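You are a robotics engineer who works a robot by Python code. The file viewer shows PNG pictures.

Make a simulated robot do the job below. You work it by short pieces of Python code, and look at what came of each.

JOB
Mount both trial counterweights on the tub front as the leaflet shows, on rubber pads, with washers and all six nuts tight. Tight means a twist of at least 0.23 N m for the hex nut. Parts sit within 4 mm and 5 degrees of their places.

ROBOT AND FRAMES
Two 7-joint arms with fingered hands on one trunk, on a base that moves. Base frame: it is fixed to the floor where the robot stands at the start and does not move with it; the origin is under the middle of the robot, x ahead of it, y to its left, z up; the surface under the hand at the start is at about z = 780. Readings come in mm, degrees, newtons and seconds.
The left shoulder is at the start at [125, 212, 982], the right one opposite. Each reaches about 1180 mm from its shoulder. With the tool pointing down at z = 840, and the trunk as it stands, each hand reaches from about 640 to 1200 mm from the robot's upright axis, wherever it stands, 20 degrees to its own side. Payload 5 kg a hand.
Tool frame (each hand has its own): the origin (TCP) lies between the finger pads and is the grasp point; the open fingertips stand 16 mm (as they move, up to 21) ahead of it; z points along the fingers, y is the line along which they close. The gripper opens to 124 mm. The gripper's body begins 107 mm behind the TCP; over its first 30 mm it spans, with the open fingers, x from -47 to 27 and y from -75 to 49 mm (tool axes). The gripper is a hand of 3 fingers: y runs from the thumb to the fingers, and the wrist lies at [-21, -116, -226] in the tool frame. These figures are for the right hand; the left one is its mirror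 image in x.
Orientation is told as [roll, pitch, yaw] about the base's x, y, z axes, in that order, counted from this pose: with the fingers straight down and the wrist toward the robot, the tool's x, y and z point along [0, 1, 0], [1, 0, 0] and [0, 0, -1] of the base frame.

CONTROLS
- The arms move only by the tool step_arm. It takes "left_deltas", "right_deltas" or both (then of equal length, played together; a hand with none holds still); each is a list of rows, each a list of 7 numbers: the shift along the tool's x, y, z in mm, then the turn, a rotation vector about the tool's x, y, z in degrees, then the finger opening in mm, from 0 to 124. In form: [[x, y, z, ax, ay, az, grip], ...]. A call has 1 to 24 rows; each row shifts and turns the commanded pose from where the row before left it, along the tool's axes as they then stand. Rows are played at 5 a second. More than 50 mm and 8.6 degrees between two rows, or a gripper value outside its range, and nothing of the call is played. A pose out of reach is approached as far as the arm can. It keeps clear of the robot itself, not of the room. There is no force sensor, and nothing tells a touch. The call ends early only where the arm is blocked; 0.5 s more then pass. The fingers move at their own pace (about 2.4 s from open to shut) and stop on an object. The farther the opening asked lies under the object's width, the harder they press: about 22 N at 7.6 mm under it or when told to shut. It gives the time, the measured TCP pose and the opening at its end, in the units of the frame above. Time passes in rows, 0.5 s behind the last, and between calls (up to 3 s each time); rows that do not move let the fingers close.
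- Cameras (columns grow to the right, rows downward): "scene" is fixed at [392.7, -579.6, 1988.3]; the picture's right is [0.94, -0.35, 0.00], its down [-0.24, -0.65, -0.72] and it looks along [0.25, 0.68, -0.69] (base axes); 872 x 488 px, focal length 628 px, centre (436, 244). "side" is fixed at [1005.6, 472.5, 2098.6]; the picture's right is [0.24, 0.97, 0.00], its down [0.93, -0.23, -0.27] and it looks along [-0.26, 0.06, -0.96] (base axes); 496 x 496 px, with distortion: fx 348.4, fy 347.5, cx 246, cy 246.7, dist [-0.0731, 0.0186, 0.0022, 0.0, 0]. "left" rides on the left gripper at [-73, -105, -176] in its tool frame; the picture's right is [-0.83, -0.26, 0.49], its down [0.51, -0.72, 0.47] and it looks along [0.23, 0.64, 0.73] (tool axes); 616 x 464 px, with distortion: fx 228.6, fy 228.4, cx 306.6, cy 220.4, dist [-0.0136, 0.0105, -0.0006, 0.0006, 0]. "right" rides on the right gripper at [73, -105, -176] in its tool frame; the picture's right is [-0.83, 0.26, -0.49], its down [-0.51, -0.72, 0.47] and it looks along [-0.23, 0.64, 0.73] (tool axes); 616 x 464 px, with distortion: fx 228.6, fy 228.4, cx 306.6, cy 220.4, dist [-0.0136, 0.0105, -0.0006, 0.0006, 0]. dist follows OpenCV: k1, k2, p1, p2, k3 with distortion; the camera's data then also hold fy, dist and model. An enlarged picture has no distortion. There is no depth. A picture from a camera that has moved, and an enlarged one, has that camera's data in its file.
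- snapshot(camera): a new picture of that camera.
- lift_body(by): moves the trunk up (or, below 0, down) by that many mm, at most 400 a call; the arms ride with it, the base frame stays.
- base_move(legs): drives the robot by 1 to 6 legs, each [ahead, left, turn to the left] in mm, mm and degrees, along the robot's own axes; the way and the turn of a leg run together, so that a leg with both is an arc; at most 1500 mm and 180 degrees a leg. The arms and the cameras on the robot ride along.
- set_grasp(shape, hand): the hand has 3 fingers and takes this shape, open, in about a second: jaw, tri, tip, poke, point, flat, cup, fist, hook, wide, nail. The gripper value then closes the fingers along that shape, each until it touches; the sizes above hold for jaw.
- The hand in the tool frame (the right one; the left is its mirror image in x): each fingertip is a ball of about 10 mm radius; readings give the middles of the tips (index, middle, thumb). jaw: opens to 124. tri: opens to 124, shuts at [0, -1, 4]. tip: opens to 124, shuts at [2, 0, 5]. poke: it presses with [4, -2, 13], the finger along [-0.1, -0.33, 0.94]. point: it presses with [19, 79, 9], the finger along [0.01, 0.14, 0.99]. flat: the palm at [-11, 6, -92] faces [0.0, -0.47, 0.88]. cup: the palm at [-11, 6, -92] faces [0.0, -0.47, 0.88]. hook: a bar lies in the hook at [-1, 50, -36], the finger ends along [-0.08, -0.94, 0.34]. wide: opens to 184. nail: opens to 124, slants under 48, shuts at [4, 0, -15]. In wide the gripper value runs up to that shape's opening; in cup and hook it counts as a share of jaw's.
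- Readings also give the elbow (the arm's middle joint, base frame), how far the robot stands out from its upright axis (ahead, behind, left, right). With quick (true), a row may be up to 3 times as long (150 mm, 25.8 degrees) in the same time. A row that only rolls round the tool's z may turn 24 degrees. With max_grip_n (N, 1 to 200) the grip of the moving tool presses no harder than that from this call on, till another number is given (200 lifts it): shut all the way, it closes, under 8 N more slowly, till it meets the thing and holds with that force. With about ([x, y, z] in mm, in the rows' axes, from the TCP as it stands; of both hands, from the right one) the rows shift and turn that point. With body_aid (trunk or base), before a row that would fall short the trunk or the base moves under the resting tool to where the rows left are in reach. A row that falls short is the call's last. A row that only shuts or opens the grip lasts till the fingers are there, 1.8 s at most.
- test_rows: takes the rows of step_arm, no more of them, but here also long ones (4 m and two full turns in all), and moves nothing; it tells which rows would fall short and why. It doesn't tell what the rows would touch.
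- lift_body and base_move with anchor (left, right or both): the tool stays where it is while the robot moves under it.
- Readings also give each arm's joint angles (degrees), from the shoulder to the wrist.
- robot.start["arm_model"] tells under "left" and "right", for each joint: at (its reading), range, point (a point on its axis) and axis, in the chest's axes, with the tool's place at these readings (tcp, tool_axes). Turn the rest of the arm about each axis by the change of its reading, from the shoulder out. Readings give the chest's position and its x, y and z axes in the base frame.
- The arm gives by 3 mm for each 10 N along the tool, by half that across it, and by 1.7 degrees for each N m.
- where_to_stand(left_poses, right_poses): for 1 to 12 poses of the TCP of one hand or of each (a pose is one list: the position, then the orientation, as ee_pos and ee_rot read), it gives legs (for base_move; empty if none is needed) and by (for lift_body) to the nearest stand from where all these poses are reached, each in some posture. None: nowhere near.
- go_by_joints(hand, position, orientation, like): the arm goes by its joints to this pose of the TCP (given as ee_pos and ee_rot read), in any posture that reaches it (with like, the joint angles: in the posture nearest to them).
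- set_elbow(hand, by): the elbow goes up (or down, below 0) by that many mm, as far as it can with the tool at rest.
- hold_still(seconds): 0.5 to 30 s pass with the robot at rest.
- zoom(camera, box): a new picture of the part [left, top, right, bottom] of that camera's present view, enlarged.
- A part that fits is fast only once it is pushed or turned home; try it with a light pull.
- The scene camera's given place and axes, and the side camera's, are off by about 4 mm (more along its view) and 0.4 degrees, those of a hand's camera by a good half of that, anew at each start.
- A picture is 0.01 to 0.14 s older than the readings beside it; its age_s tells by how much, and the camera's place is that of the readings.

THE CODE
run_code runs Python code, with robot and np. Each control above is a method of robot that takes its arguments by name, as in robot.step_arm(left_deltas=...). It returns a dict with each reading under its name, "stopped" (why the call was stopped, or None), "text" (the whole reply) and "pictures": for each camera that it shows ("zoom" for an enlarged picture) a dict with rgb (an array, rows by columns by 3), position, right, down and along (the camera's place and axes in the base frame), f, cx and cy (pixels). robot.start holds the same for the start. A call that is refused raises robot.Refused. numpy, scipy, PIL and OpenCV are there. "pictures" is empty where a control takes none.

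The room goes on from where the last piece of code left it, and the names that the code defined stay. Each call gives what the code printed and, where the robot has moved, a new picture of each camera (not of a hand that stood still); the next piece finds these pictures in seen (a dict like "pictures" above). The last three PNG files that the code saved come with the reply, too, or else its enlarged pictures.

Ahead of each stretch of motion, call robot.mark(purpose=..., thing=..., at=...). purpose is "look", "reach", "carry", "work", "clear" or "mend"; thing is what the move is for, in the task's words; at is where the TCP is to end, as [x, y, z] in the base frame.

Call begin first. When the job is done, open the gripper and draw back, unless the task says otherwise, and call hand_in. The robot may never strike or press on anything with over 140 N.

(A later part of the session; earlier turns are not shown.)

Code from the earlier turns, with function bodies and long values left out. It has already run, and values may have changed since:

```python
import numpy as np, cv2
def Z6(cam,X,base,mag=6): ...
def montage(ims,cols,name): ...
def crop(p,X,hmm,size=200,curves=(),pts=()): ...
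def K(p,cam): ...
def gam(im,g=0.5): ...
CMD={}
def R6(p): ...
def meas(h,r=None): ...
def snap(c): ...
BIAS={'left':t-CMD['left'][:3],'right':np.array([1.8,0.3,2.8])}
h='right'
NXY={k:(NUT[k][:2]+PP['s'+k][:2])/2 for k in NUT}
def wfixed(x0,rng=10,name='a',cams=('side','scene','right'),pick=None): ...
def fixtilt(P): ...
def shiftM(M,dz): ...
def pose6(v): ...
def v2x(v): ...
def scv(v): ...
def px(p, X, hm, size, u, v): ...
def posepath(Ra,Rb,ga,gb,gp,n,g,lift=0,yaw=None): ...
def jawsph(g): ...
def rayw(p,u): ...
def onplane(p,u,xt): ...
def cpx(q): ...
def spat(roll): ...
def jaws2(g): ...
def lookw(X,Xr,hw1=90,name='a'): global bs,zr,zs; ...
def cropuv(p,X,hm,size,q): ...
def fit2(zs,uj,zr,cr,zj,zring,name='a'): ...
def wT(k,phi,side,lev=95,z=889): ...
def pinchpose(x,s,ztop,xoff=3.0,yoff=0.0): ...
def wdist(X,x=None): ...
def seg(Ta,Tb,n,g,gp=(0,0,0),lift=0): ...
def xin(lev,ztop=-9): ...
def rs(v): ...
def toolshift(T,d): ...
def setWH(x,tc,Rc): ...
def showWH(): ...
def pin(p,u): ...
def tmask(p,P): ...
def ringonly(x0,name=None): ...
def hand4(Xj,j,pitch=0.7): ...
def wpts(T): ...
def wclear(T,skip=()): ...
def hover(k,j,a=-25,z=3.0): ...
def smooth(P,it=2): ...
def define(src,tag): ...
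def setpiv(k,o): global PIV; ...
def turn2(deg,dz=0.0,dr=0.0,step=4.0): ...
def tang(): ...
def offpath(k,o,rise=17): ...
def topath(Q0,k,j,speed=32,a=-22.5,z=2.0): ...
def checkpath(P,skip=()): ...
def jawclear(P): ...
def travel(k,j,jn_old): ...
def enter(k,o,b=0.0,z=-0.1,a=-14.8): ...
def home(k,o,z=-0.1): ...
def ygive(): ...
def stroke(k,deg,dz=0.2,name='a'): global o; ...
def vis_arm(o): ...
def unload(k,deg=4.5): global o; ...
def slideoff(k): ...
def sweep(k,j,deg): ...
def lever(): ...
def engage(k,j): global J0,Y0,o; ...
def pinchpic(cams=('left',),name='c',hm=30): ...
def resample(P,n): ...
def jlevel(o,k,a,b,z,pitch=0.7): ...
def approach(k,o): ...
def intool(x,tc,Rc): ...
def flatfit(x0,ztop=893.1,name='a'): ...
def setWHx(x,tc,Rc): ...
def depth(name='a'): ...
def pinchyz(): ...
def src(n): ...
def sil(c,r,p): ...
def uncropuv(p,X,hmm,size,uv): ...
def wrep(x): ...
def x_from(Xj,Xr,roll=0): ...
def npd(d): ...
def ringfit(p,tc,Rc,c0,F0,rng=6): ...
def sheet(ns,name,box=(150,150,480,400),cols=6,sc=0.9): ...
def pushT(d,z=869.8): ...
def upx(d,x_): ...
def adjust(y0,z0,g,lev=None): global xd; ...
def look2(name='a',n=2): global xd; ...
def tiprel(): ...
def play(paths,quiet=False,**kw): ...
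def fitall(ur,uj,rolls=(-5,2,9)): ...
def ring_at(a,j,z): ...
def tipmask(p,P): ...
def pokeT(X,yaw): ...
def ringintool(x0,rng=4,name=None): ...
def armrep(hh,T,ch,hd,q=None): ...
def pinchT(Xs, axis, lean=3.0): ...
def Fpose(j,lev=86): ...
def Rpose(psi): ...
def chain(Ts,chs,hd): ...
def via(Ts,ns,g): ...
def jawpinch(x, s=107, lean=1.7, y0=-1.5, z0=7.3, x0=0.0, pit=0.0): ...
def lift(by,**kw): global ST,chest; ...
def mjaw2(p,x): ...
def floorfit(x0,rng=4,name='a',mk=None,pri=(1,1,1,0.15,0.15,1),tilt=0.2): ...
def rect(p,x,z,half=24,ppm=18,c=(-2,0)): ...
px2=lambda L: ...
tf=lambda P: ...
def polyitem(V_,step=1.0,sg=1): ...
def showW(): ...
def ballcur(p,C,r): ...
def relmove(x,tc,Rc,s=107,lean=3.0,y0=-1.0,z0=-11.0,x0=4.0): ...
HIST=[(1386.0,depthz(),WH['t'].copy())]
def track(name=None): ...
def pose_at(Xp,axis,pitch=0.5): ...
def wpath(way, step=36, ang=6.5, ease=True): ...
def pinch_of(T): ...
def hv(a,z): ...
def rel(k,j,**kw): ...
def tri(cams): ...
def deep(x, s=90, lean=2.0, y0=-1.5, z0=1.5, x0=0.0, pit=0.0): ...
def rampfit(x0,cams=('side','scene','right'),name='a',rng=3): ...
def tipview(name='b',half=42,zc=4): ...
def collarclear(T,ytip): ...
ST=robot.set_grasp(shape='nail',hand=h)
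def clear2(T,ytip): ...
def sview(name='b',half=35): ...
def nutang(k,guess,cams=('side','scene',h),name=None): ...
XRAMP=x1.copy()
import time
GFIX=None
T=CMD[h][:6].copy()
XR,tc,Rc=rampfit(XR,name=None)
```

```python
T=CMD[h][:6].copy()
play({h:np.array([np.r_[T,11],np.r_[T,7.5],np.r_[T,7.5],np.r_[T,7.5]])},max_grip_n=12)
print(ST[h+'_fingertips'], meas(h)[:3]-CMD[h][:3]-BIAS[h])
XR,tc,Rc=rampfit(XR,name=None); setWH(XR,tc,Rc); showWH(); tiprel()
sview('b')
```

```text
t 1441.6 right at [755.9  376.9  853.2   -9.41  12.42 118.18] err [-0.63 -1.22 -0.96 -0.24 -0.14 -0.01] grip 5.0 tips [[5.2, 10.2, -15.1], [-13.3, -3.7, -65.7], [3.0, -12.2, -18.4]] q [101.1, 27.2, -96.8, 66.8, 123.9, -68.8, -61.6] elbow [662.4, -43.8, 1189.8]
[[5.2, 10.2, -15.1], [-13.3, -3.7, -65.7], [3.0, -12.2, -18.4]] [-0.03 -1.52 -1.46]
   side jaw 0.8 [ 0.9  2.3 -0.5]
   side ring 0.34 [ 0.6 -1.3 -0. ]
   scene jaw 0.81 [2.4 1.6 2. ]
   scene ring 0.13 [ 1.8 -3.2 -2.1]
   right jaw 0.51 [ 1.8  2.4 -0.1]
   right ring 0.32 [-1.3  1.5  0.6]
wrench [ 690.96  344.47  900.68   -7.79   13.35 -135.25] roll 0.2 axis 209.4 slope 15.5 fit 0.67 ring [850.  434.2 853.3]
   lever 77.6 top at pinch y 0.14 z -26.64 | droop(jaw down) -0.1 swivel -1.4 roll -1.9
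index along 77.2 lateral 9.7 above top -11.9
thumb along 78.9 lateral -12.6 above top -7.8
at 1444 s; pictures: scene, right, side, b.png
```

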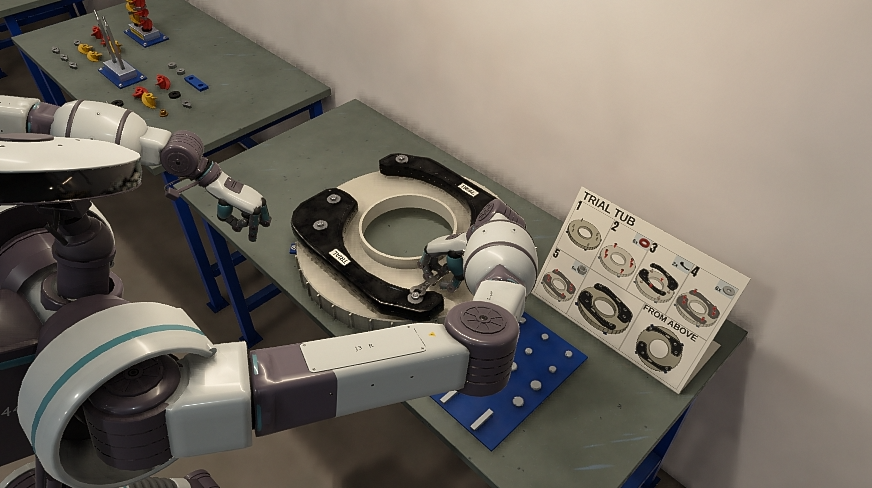

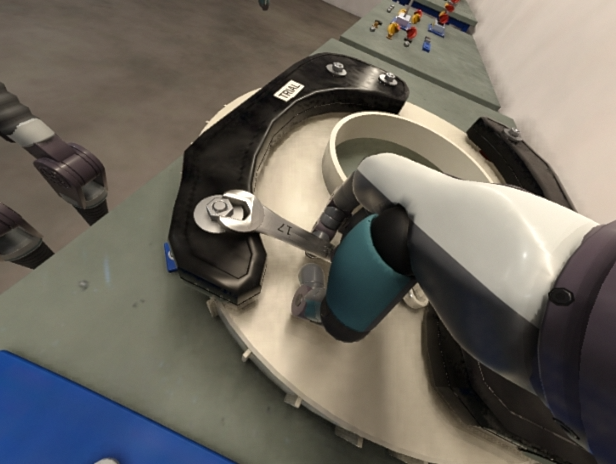

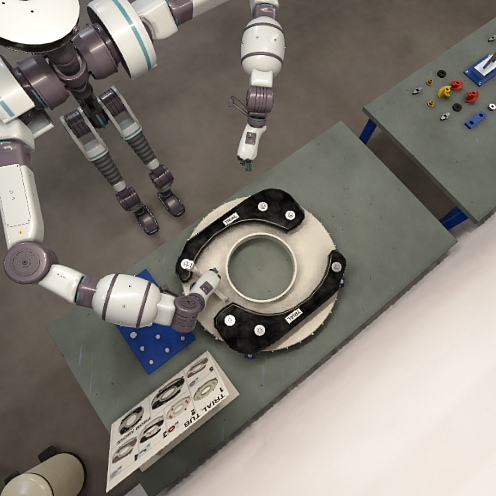

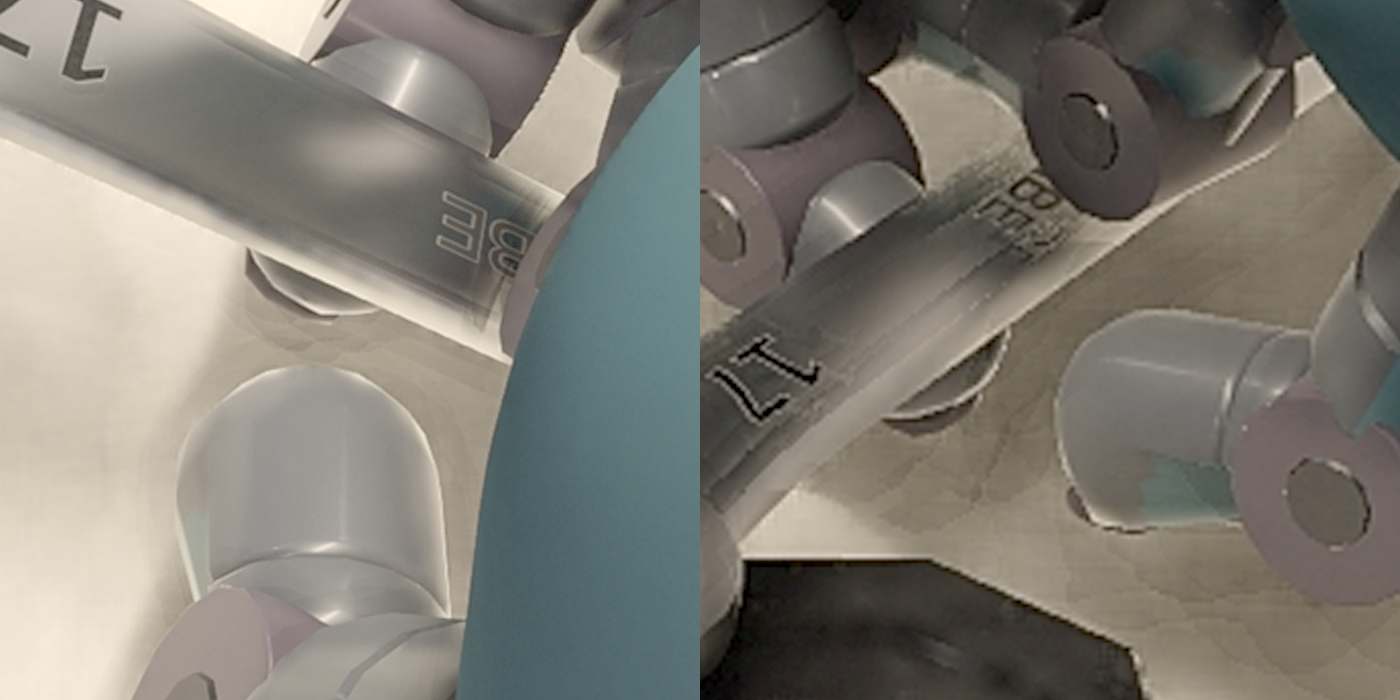

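```python
x0=XR.copy(); x0[:3]+=[3,2,1]
x,tc,Rc=wfixed(x0,rng=9,name='a')
setWH(x,tc,Rc); showWH(); tiprel()
raw=snap(h); Xn=np.r_[NXY['F'],899.3]
ims=[gam(crop(K(Z6(c,Xn,K(snap(c),c),6),c),Xn+[8,4,0],38,580,[])[0],0.7) for c in (h,'scene','left')]
montage(ims,3,'b')
```

```text
side jaw 0.8 [-4.5 -1.8  1.3]
   side ring 0.7 [-7.9  7.4  0.8]
   scene jaw 0.92 [-2.5 -1.1 -1.7]
   scene ring 0.28 [2.5 4.3 4.9]
   right jaw 0.9 [ 0.3 -0.9 -0.6]
   right ring 0.53 [-5.5  4.7  1.7]
wrench [ 691.81  346.47  898.15   -7.21   12.08 -132.61] ring [847.31 444.17 855.24] fit 0.70 in tool jaw [ 79.8  -0.3 -25.2] ring [-108.2   12.6  -32.8]
   lever 75.5 top at pinch y 4.95 z -26.65 | droop(jaw down) 1.4 swivel -4.0 roll -1.8
index along 74.9 lateral 4.9 above top -11.7
thumb along 75.6 lateral -17.4 above top -7.7
at 1444 s; pictures: a.png, b.png
```

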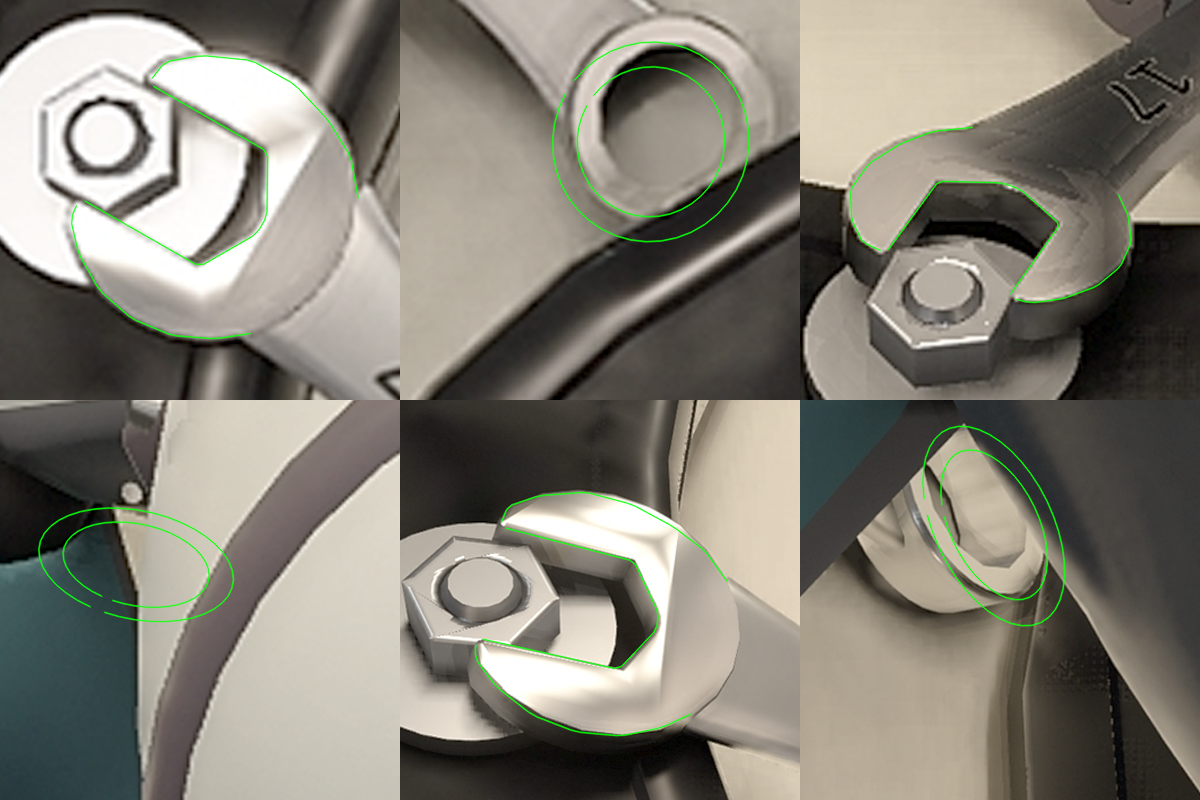

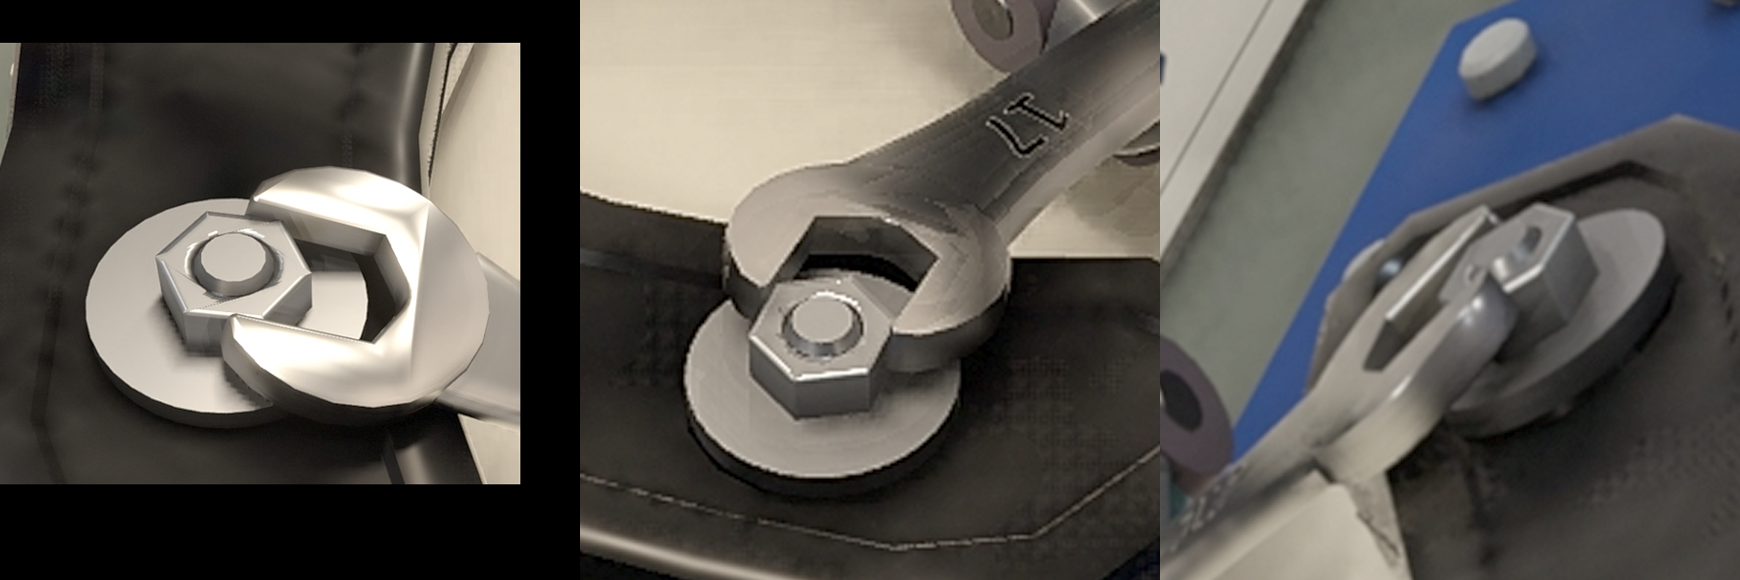

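```python
import os,glob
print(os.getcwd()); fs=sorted(glob.glob('**/*',recursive=True),key=os.path.getmtime); print(len(fs)); print([(f,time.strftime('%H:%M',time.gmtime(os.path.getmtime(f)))) for f in fs[:60]], fs[-10:])
print([(round(t),round(z,1)) for t,z,_ in HIST])
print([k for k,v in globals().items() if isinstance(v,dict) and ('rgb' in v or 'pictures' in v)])
print(list(ST.keys()))
```

```text
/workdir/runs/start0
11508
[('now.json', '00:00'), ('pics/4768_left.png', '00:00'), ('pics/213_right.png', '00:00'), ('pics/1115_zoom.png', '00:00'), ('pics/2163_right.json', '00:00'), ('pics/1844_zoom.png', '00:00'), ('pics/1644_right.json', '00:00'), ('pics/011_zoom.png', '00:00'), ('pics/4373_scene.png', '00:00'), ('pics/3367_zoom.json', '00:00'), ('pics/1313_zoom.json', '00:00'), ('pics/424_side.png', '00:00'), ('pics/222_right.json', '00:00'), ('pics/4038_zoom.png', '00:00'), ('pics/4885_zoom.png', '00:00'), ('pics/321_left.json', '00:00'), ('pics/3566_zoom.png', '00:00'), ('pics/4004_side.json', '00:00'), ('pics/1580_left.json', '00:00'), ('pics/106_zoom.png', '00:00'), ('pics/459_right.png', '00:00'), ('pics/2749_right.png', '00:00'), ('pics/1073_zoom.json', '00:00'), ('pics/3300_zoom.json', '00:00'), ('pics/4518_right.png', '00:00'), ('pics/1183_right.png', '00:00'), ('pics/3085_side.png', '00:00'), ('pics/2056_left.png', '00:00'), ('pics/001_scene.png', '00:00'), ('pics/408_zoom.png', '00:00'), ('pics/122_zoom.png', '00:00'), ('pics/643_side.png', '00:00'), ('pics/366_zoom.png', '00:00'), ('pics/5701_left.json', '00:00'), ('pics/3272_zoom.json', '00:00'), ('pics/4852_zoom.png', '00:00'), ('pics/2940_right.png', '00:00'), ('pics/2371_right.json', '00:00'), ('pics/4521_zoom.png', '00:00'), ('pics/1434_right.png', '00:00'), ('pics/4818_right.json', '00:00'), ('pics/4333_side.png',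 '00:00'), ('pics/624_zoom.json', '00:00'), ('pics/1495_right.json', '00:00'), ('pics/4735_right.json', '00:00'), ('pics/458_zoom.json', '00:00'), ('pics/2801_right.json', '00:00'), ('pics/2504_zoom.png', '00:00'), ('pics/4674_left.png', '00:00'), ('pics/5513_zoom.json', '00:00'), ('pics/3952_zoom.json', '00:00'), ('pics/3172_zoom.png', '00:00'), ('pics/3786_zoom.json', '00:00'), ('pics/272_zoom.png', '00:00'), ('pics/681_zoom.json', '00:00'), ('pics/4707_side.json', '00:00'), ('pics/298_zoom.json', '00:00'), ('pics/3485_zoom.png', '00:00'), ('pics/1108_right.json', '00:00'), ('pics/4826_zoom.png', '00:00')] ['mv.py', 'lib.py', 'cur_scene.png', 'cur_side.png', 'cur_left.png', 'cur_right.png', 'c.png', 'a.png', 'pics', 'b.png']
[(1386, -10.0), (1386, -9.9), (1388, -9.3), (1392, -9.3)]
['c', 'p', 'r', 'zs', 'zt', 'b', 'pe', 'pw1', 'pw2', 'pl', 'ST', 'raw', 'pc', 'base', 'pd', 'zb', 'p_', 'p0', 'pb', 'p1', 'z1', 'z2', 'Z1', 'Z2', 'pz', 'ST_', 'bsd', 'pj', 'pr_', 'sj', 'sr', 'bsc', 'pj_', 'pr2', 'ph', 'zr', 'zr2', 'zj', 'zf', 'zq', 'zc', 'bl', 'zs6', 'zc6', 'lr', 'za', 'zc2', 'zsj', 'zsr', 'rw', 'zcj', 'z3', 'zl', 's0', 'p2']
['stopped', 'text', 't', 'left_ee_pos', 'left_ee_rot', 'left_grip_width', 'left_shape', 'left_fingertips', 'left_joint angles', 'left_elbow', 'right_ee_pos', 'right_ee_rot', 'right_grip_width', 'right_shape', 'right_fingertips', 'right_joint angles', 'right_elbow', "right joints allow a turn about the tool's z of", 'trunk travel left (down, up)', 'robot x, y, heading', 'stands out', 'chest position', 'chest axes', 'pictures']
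at 1444 s; pictures: none, as the robot has not moved
```

```python
import json,re
js=sorted(glob.glob('pics/*.json'),key=lambda f:int(re.findall(r'\d+',f)[0]))
print(len(js),js[-3:]); print(open(js[-1]).read()[:900])
META=[]
for f in js:
    d=json.load(open(f)); META.append((int(re.findall(r'\d+',f)[0]),f,d))
print(META[-1][2].keys())
```

```text
5748 ['pics/5730_zoom.json', 'pics/5731_left.json', 'pics/5732_zoom.json']
{"position": [235.4, 615.6, 1105.4], "right": [-0.5864, -0.6432, -0.4923], "down": [-0.4423, 0.7634, -0.4707], "along": [0.6786, -0.0583, -0.7322], "f": 1358.0, "cx": 244.3, "cy": 1126.5, "age_s": 0.132}
dict_keys(['position', 'right', 'down', 'along', 'f', 'cx', 'cy', 'age_s'])
at 1444 s; pictures: none, as the robot has not moved
```

```python
from PIL import Image,ImageDraw
def sheet(fl,cols,w,name,box=None):
    ims=[]
    for f in fl:
        im=Image.open(f).convert('RGB')
        if box: im=im.crop(box)
        hh=int(w*im.size[1]/im.size[0]); im=im.resize((w,hh)); ImageDraw.Draw(im).text((3,3),os.path.basename(f),fill=(255,255,0)); ims.append(im)
    hh=max(i.size[1] for i in ims); rows=(len(ims)+cols-1)//cols; S=Image.new('RGB',(cols*w,rows*hh))
    for i,im in enumerate(ims): S.paste(im,((i%cols)*w,(i//cols)*hh))
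    S.save(name+'.png')
sc=[f.replace('.json','.png') for n,f,d in META if f.endswith('_scene.json') and n>2400]
print(len(sc)); idx=np.linspace(0,len(sc)-1,30).astype(int)
sheet([sc[i] for i in idx],6,295,'a',box=(240,80,680,460))
```

```text
381
at 1444 s; pictures: a.png
```

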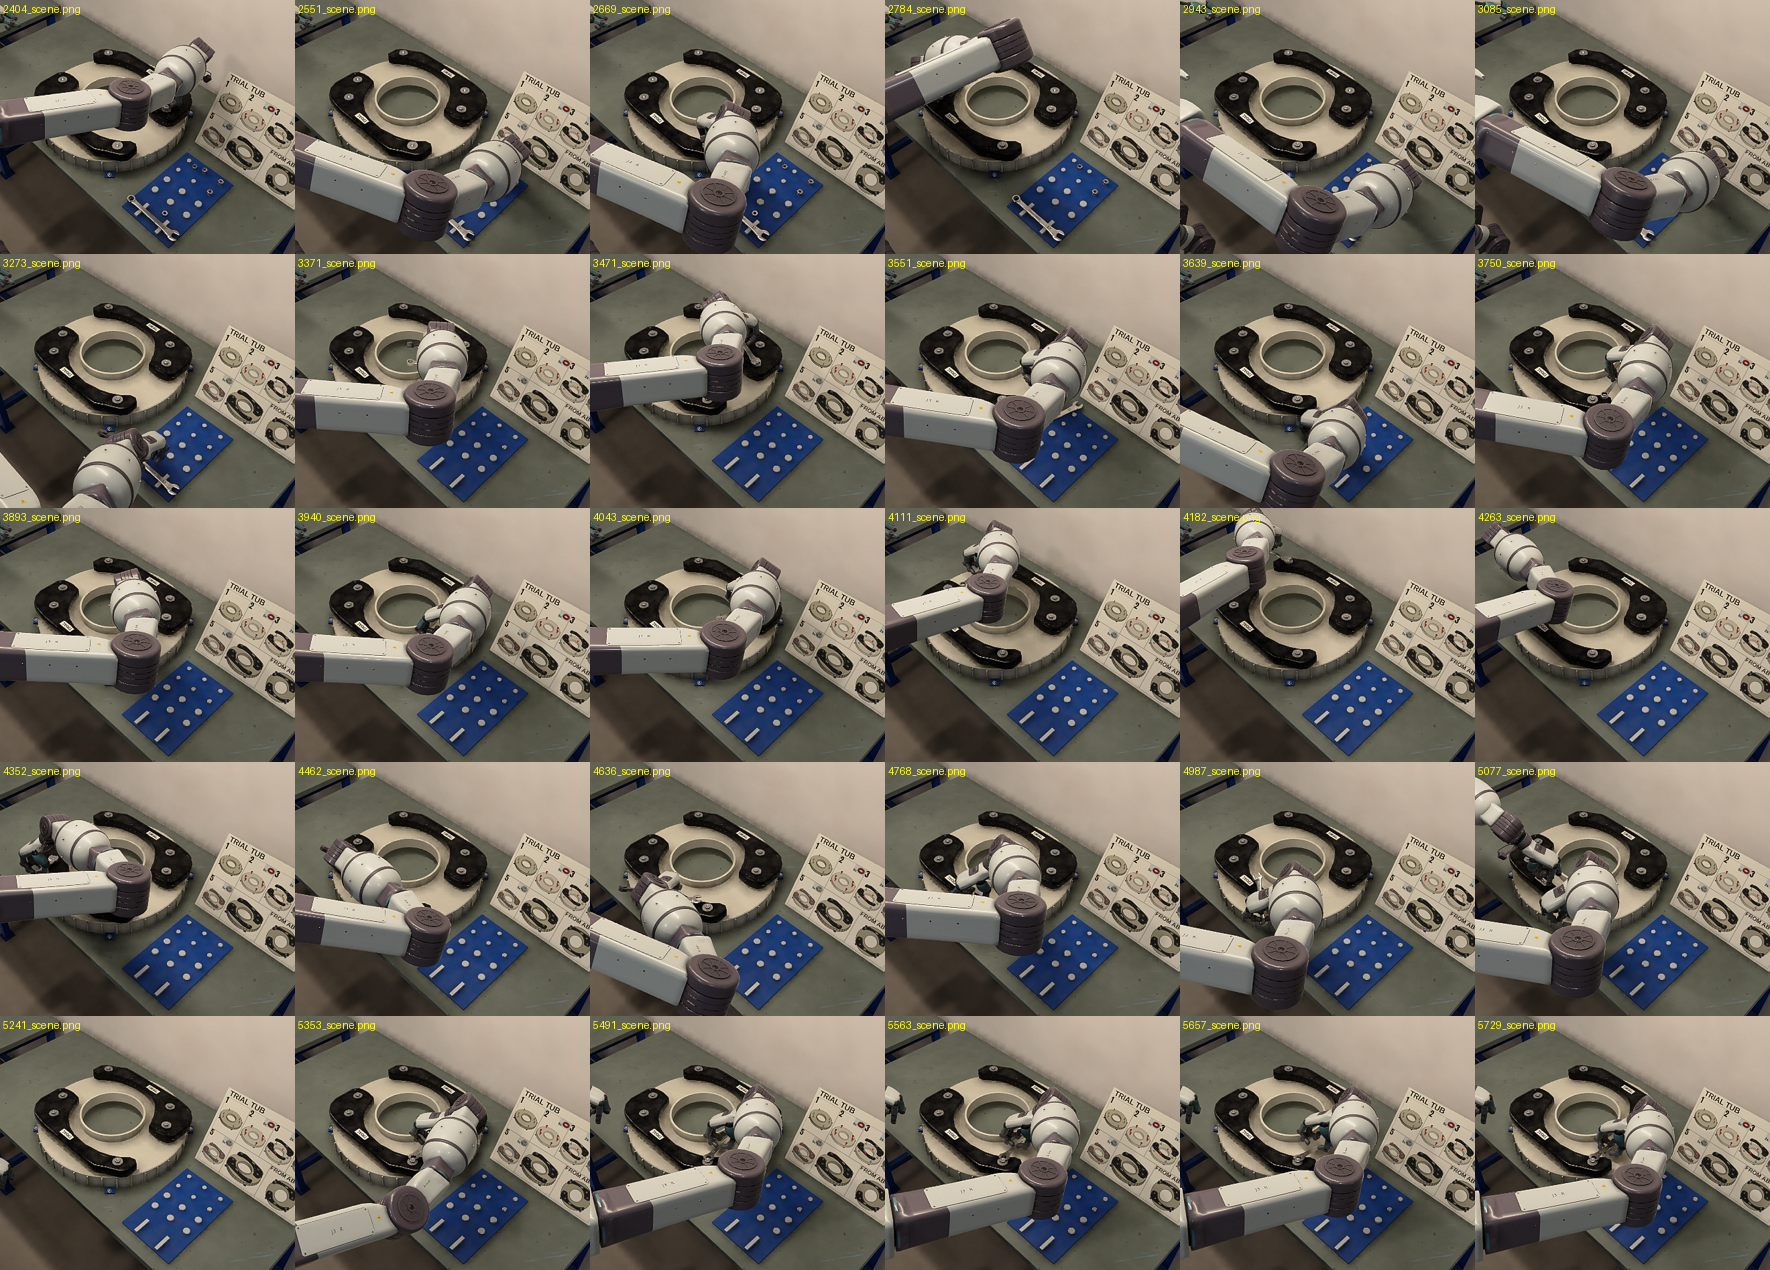

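```python
def camof(d):
    p=np.array(d['position'])
    if np.linalg.norm(p-[392.7,-579.6,1988.3])<30: return 'scene'
    if np.linalg.norm(p-[1005.6,472.5,2098.6])<30: return 'side'
    if np.linalg.norm(p-[235.4,615.6,1105.4])<30: return 'left'
    return 'hand'
zs_=[(n,f.replace('.json','.png'),camof(d)) for n,f,d in META if f.endswith('_zoom.json') and 5400<n<5640]
print(len(zs_))
sel=[f for n,f,c in zs_ if c in('left',)]
print(len(sel)); sheet(sel[:24],6,295,'a')
sel=[f for n,f,c in zs_ if c in('hand',)]
print(len(sel)); sheet([sel[i] for i in np.linspace(0,len(sel)-1,30).astype(int)],6,295,'b')
```

```text
117
8
66
at 1444 s; pictures: a.png, b.png
```

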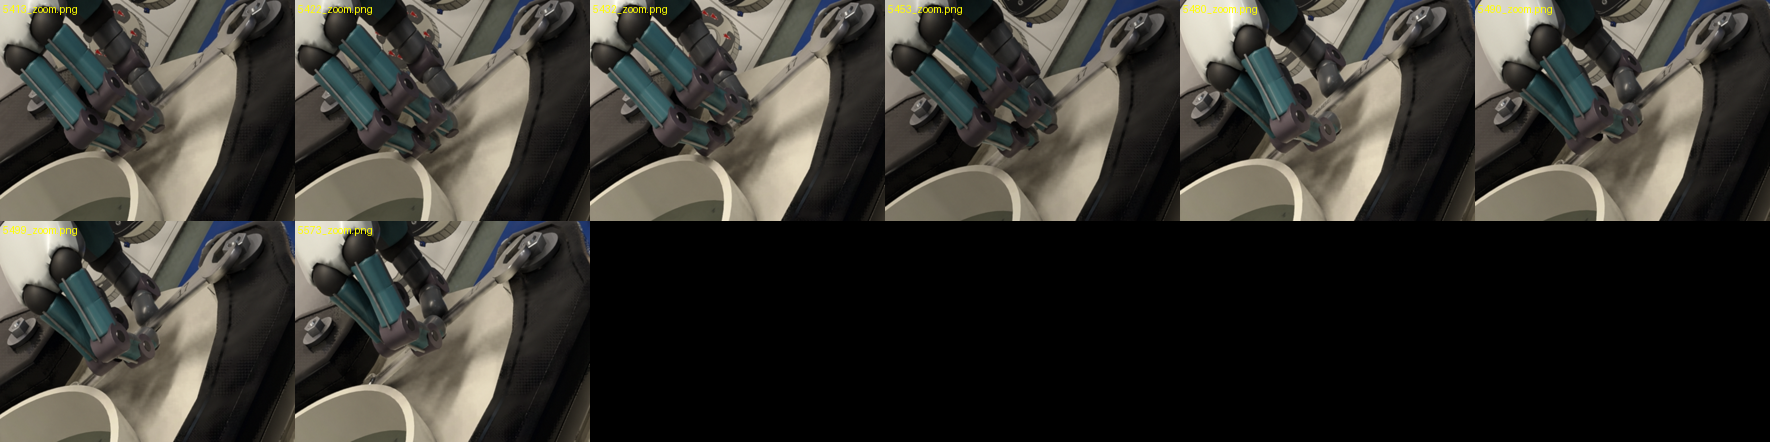

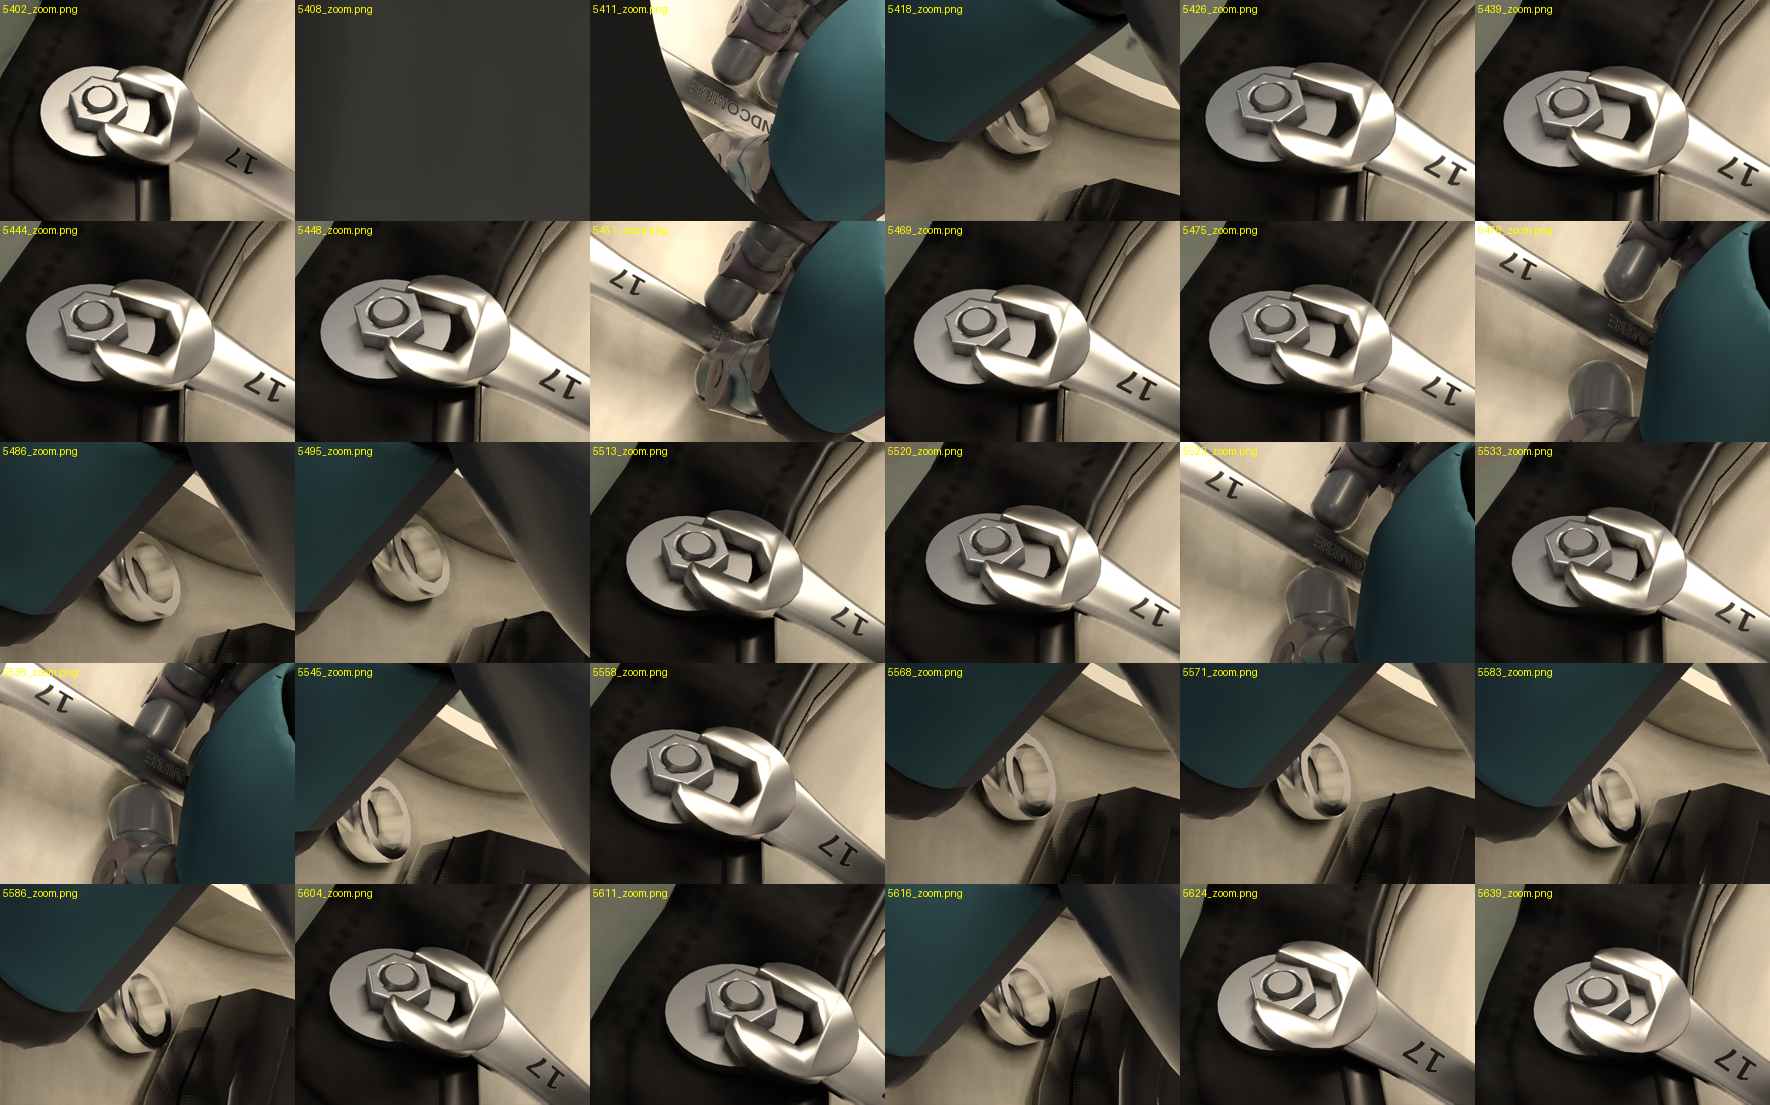

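```python
def gsheet(nums,cols,w,name,g=0.6):
    ims=[]
    for n in nums:
        im=np.array(Image.open('pics/%03d_zoom.png'%n).convert('RGB')); im=gam(im,g); im=Image.fromarray(im); im=im.resize((w,int(w*im.size[1]/im.size[0])),Image.LANCZOS); ImageDraw.Draw(im).text((3,3),str(n),fill=(255,0,0)); ims.append(im)
    hh=max(i.size[1] for i in ims); rows=(len(ims)+cols-1)//cols; S=Image.new('RGB',(cols*w,rows*hh))
    for i,im in enumerate(ims): S.paste(im,((i%cols)*w,(i//cols)*hh))
    S.save(name+'.png')
print([(n,c) for n,f,c in zs_ if n<5465])
gsheet([5411,5451,5432,5453],2,850,'a')
sel=[n for n,f,c in zs_ if c=='scene' and n<5465]; gsheet(sel[:6],3,580,'b')
```

```text
[(5402, 'hand'), (5403, 'hand'), (5408, 'hand'), (5409, 'hand'), (5411, 'hand'), (5413, 'left'), (5417, 'hand'), (5418, 'hand'), (5420, 'hand'), (5422, 'left'), (5426, 'hand'), (5427, 'hand'), (5430, 'hand'), (5432, 'left'), (5434, 'scene'), (5436, 'side'), (5439, 'hand'), (5440, 'hand'), (5444, 'hand'), (5445, 'hand'), (5448, 'hand'), (5449, 'hand'), (5451, 'hand'), (5453, 'left'), (5458, 'hand'), (5459, 'hand'), (5463, 'side'), (5464, 'side')]
at 1444 s; pictures: a.png, b.png
```

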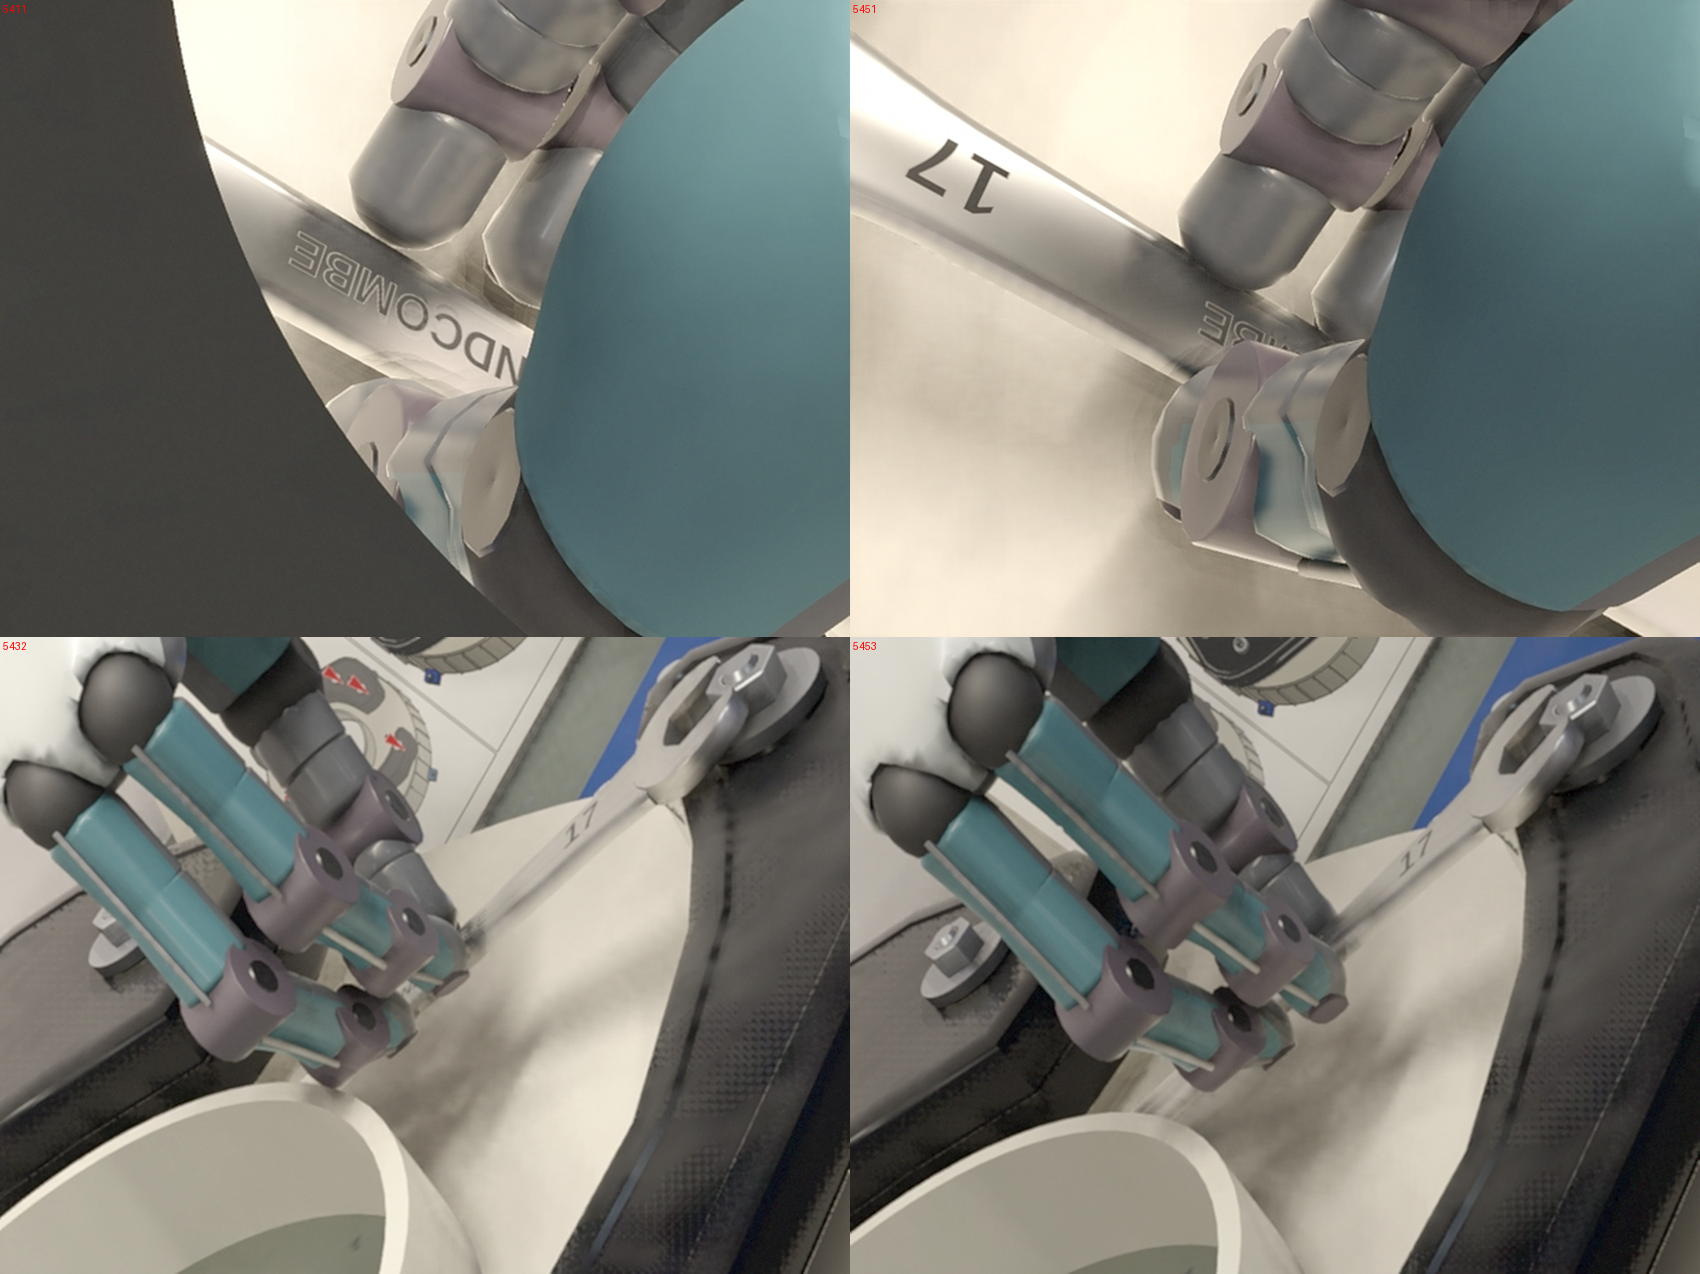

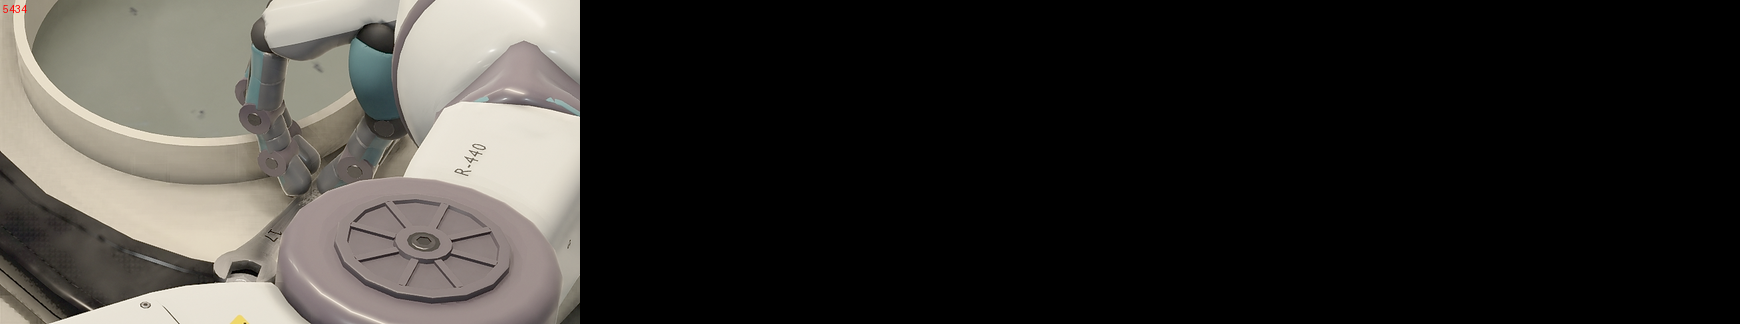

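```python
rr=[f.replace('.json','.png') for n,f,d in META if f.endswith('_right.json') and 3230<n<5400]
print(len(rr)); sheet([rr[i] for i in np.linspace(0,len(rr)-1,48).astype(int)],8,222,'a',box=(170,130,470,400))
```

```text
640
at 1444 s; pictures: a.png
```

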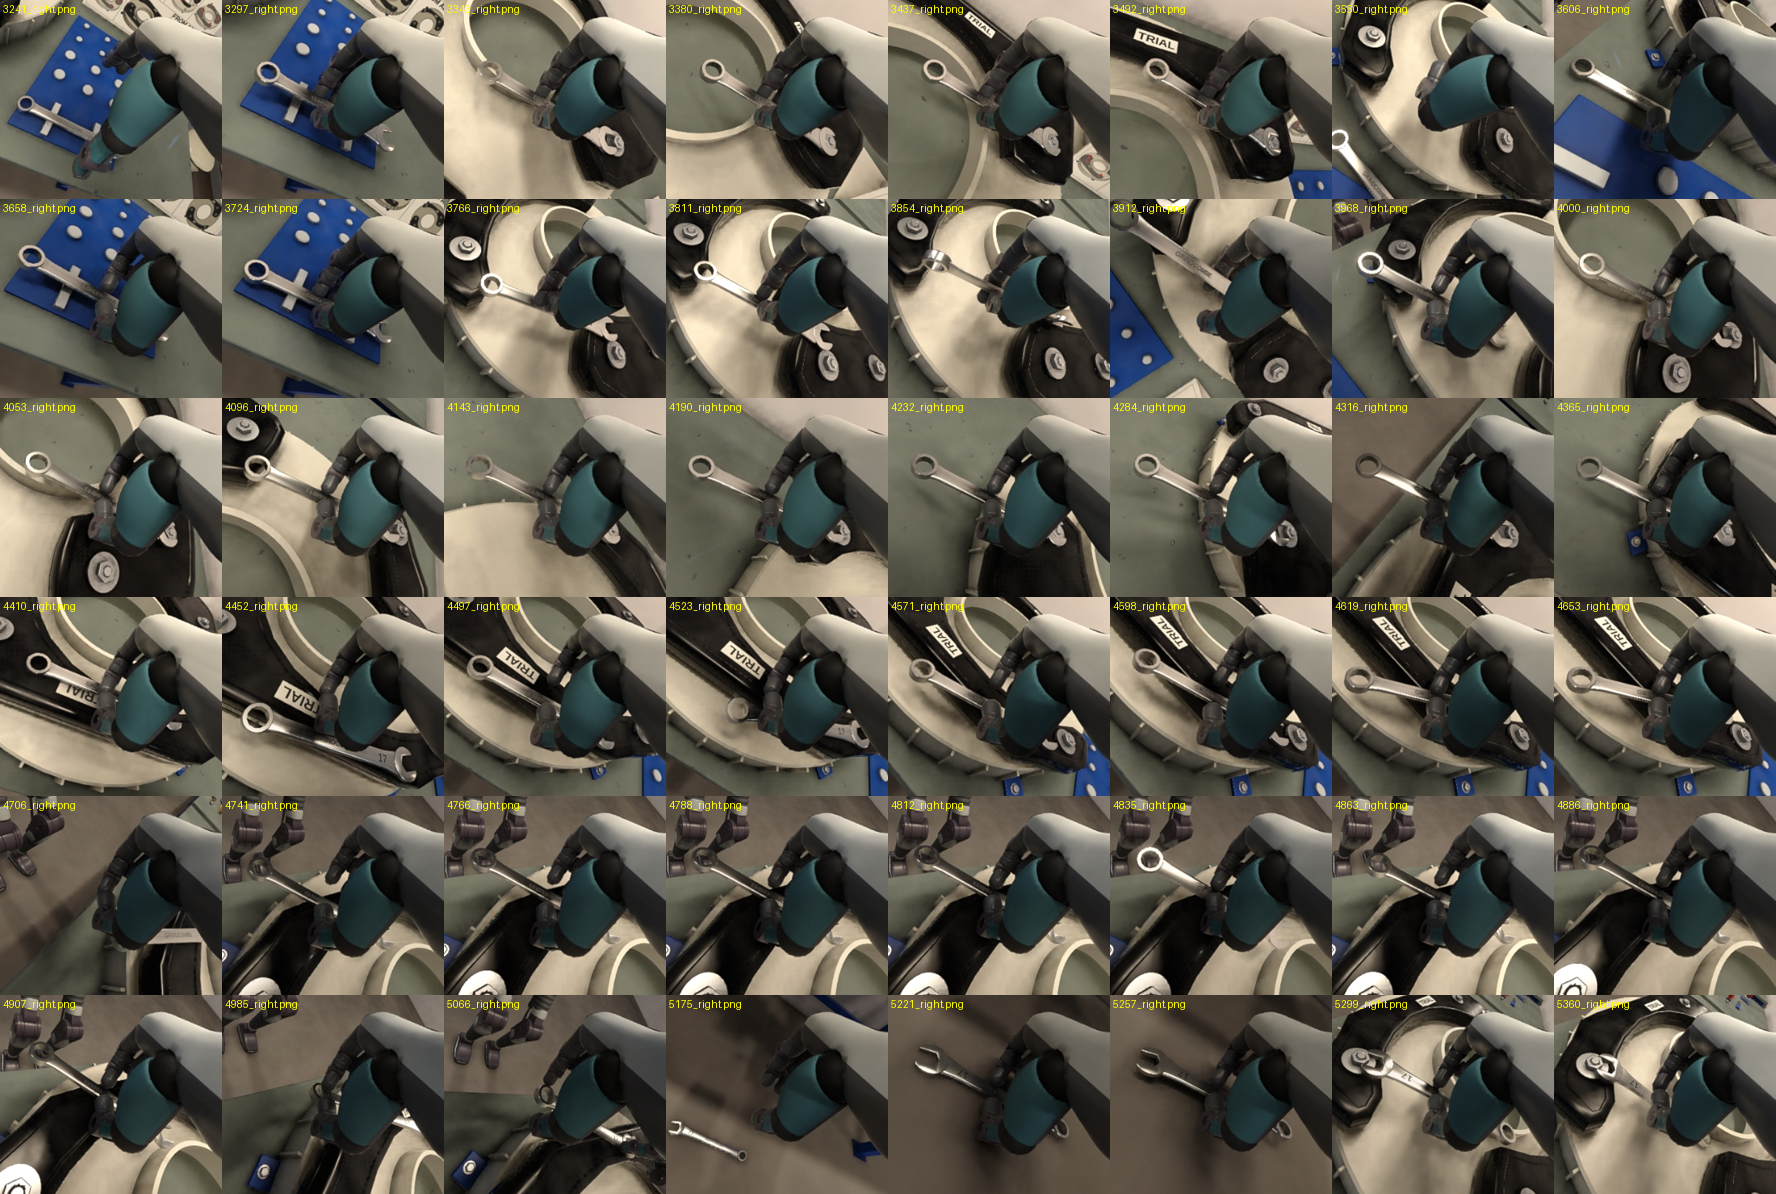

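```python
al=[(n,f.replace('.json','.png')) for n,f,d in META if 3880<n<4000]
zz=[f for n,f in al if 'zoom' in f]
print(len(zz)); sheet(zz[:60],10,178,'a')
rr=[f for n,f in al if 'right' in f]
print(len(rr)); sheet(rr[:40],8,222,'b',box=(170,130,470,400))
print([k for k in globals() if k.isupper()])
```

```text
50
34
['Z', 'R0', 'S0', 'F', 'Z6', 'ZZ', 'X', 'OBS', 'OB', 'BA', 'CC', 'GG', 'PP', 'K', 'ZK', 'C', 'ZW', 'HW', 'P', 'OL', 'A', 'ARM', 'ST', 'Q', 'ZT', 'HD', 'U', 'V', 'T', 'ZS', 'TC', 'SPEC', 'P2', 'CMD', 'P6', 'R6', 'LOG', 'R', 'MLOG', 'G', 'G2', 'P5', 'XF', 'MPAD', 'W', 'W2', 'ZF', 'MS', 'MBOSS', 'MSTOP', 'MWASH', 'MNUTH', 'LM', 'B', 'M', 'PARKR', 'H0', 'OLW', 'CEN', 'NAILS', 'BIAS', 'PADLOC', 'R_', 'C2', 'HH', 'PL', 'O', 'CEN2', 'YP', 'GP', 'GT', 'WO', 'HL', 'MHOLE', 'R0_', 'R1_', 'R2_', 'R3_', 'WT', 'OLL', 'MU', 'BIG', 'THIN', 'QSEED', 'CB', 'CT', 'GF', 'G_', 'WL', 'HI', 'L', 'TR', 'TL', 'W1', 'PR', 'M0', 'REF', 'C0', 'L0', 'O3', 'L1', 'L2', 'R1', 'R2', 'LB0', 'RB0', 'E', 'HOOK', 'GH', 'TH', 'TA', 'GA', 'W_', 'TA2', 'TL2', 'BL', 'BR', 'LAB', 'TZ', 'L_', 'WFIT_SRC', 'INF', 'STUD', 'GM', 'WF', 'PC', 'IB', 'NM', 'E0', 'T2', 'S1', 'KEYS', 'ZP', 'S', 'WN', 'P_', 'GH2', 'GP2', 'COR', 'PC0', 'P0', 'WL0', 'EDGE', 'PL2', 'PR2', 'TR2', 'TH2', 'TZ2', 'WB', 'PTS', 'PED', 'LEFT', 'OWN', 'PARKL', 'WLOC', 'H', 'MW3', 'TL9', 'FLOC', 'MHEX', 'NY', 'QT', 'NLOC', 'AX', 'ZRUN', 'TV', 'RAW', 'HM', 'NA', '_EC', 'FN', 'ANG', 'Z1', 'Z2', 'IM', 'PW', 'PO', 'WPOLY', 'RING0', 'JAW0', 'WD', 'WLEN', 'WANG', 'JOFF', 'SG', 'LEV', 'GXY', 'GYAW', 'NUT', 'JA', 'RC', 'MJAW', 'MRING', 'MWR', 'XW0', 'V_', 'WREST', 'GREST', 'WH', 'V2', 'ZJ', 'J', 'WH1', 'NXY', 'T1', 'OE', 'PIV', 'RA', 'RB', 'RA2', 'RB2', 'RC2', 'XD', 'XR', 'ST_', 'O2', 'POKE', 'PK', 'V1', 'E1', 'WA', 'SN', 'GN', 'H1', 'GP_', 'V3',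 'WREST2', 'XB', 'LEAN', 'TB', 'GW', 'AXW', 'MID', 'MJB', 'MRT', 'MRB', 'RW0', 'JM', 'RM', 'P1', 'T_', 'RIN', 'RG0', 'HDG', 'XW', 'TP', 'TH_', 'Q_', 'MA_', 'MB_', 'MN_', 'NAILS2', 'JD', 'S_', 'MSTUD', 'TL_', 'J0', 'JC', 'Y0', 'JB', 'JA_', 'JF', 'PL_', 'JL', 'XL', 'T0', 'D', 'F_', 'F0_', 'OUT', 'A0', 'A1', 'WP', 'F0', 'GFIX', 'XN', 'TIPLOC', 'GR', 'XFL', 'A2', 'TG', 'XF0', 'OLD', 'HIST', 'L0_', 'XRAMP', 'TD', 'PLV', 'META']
at 1444 s; pictures: a.png, b.png
```

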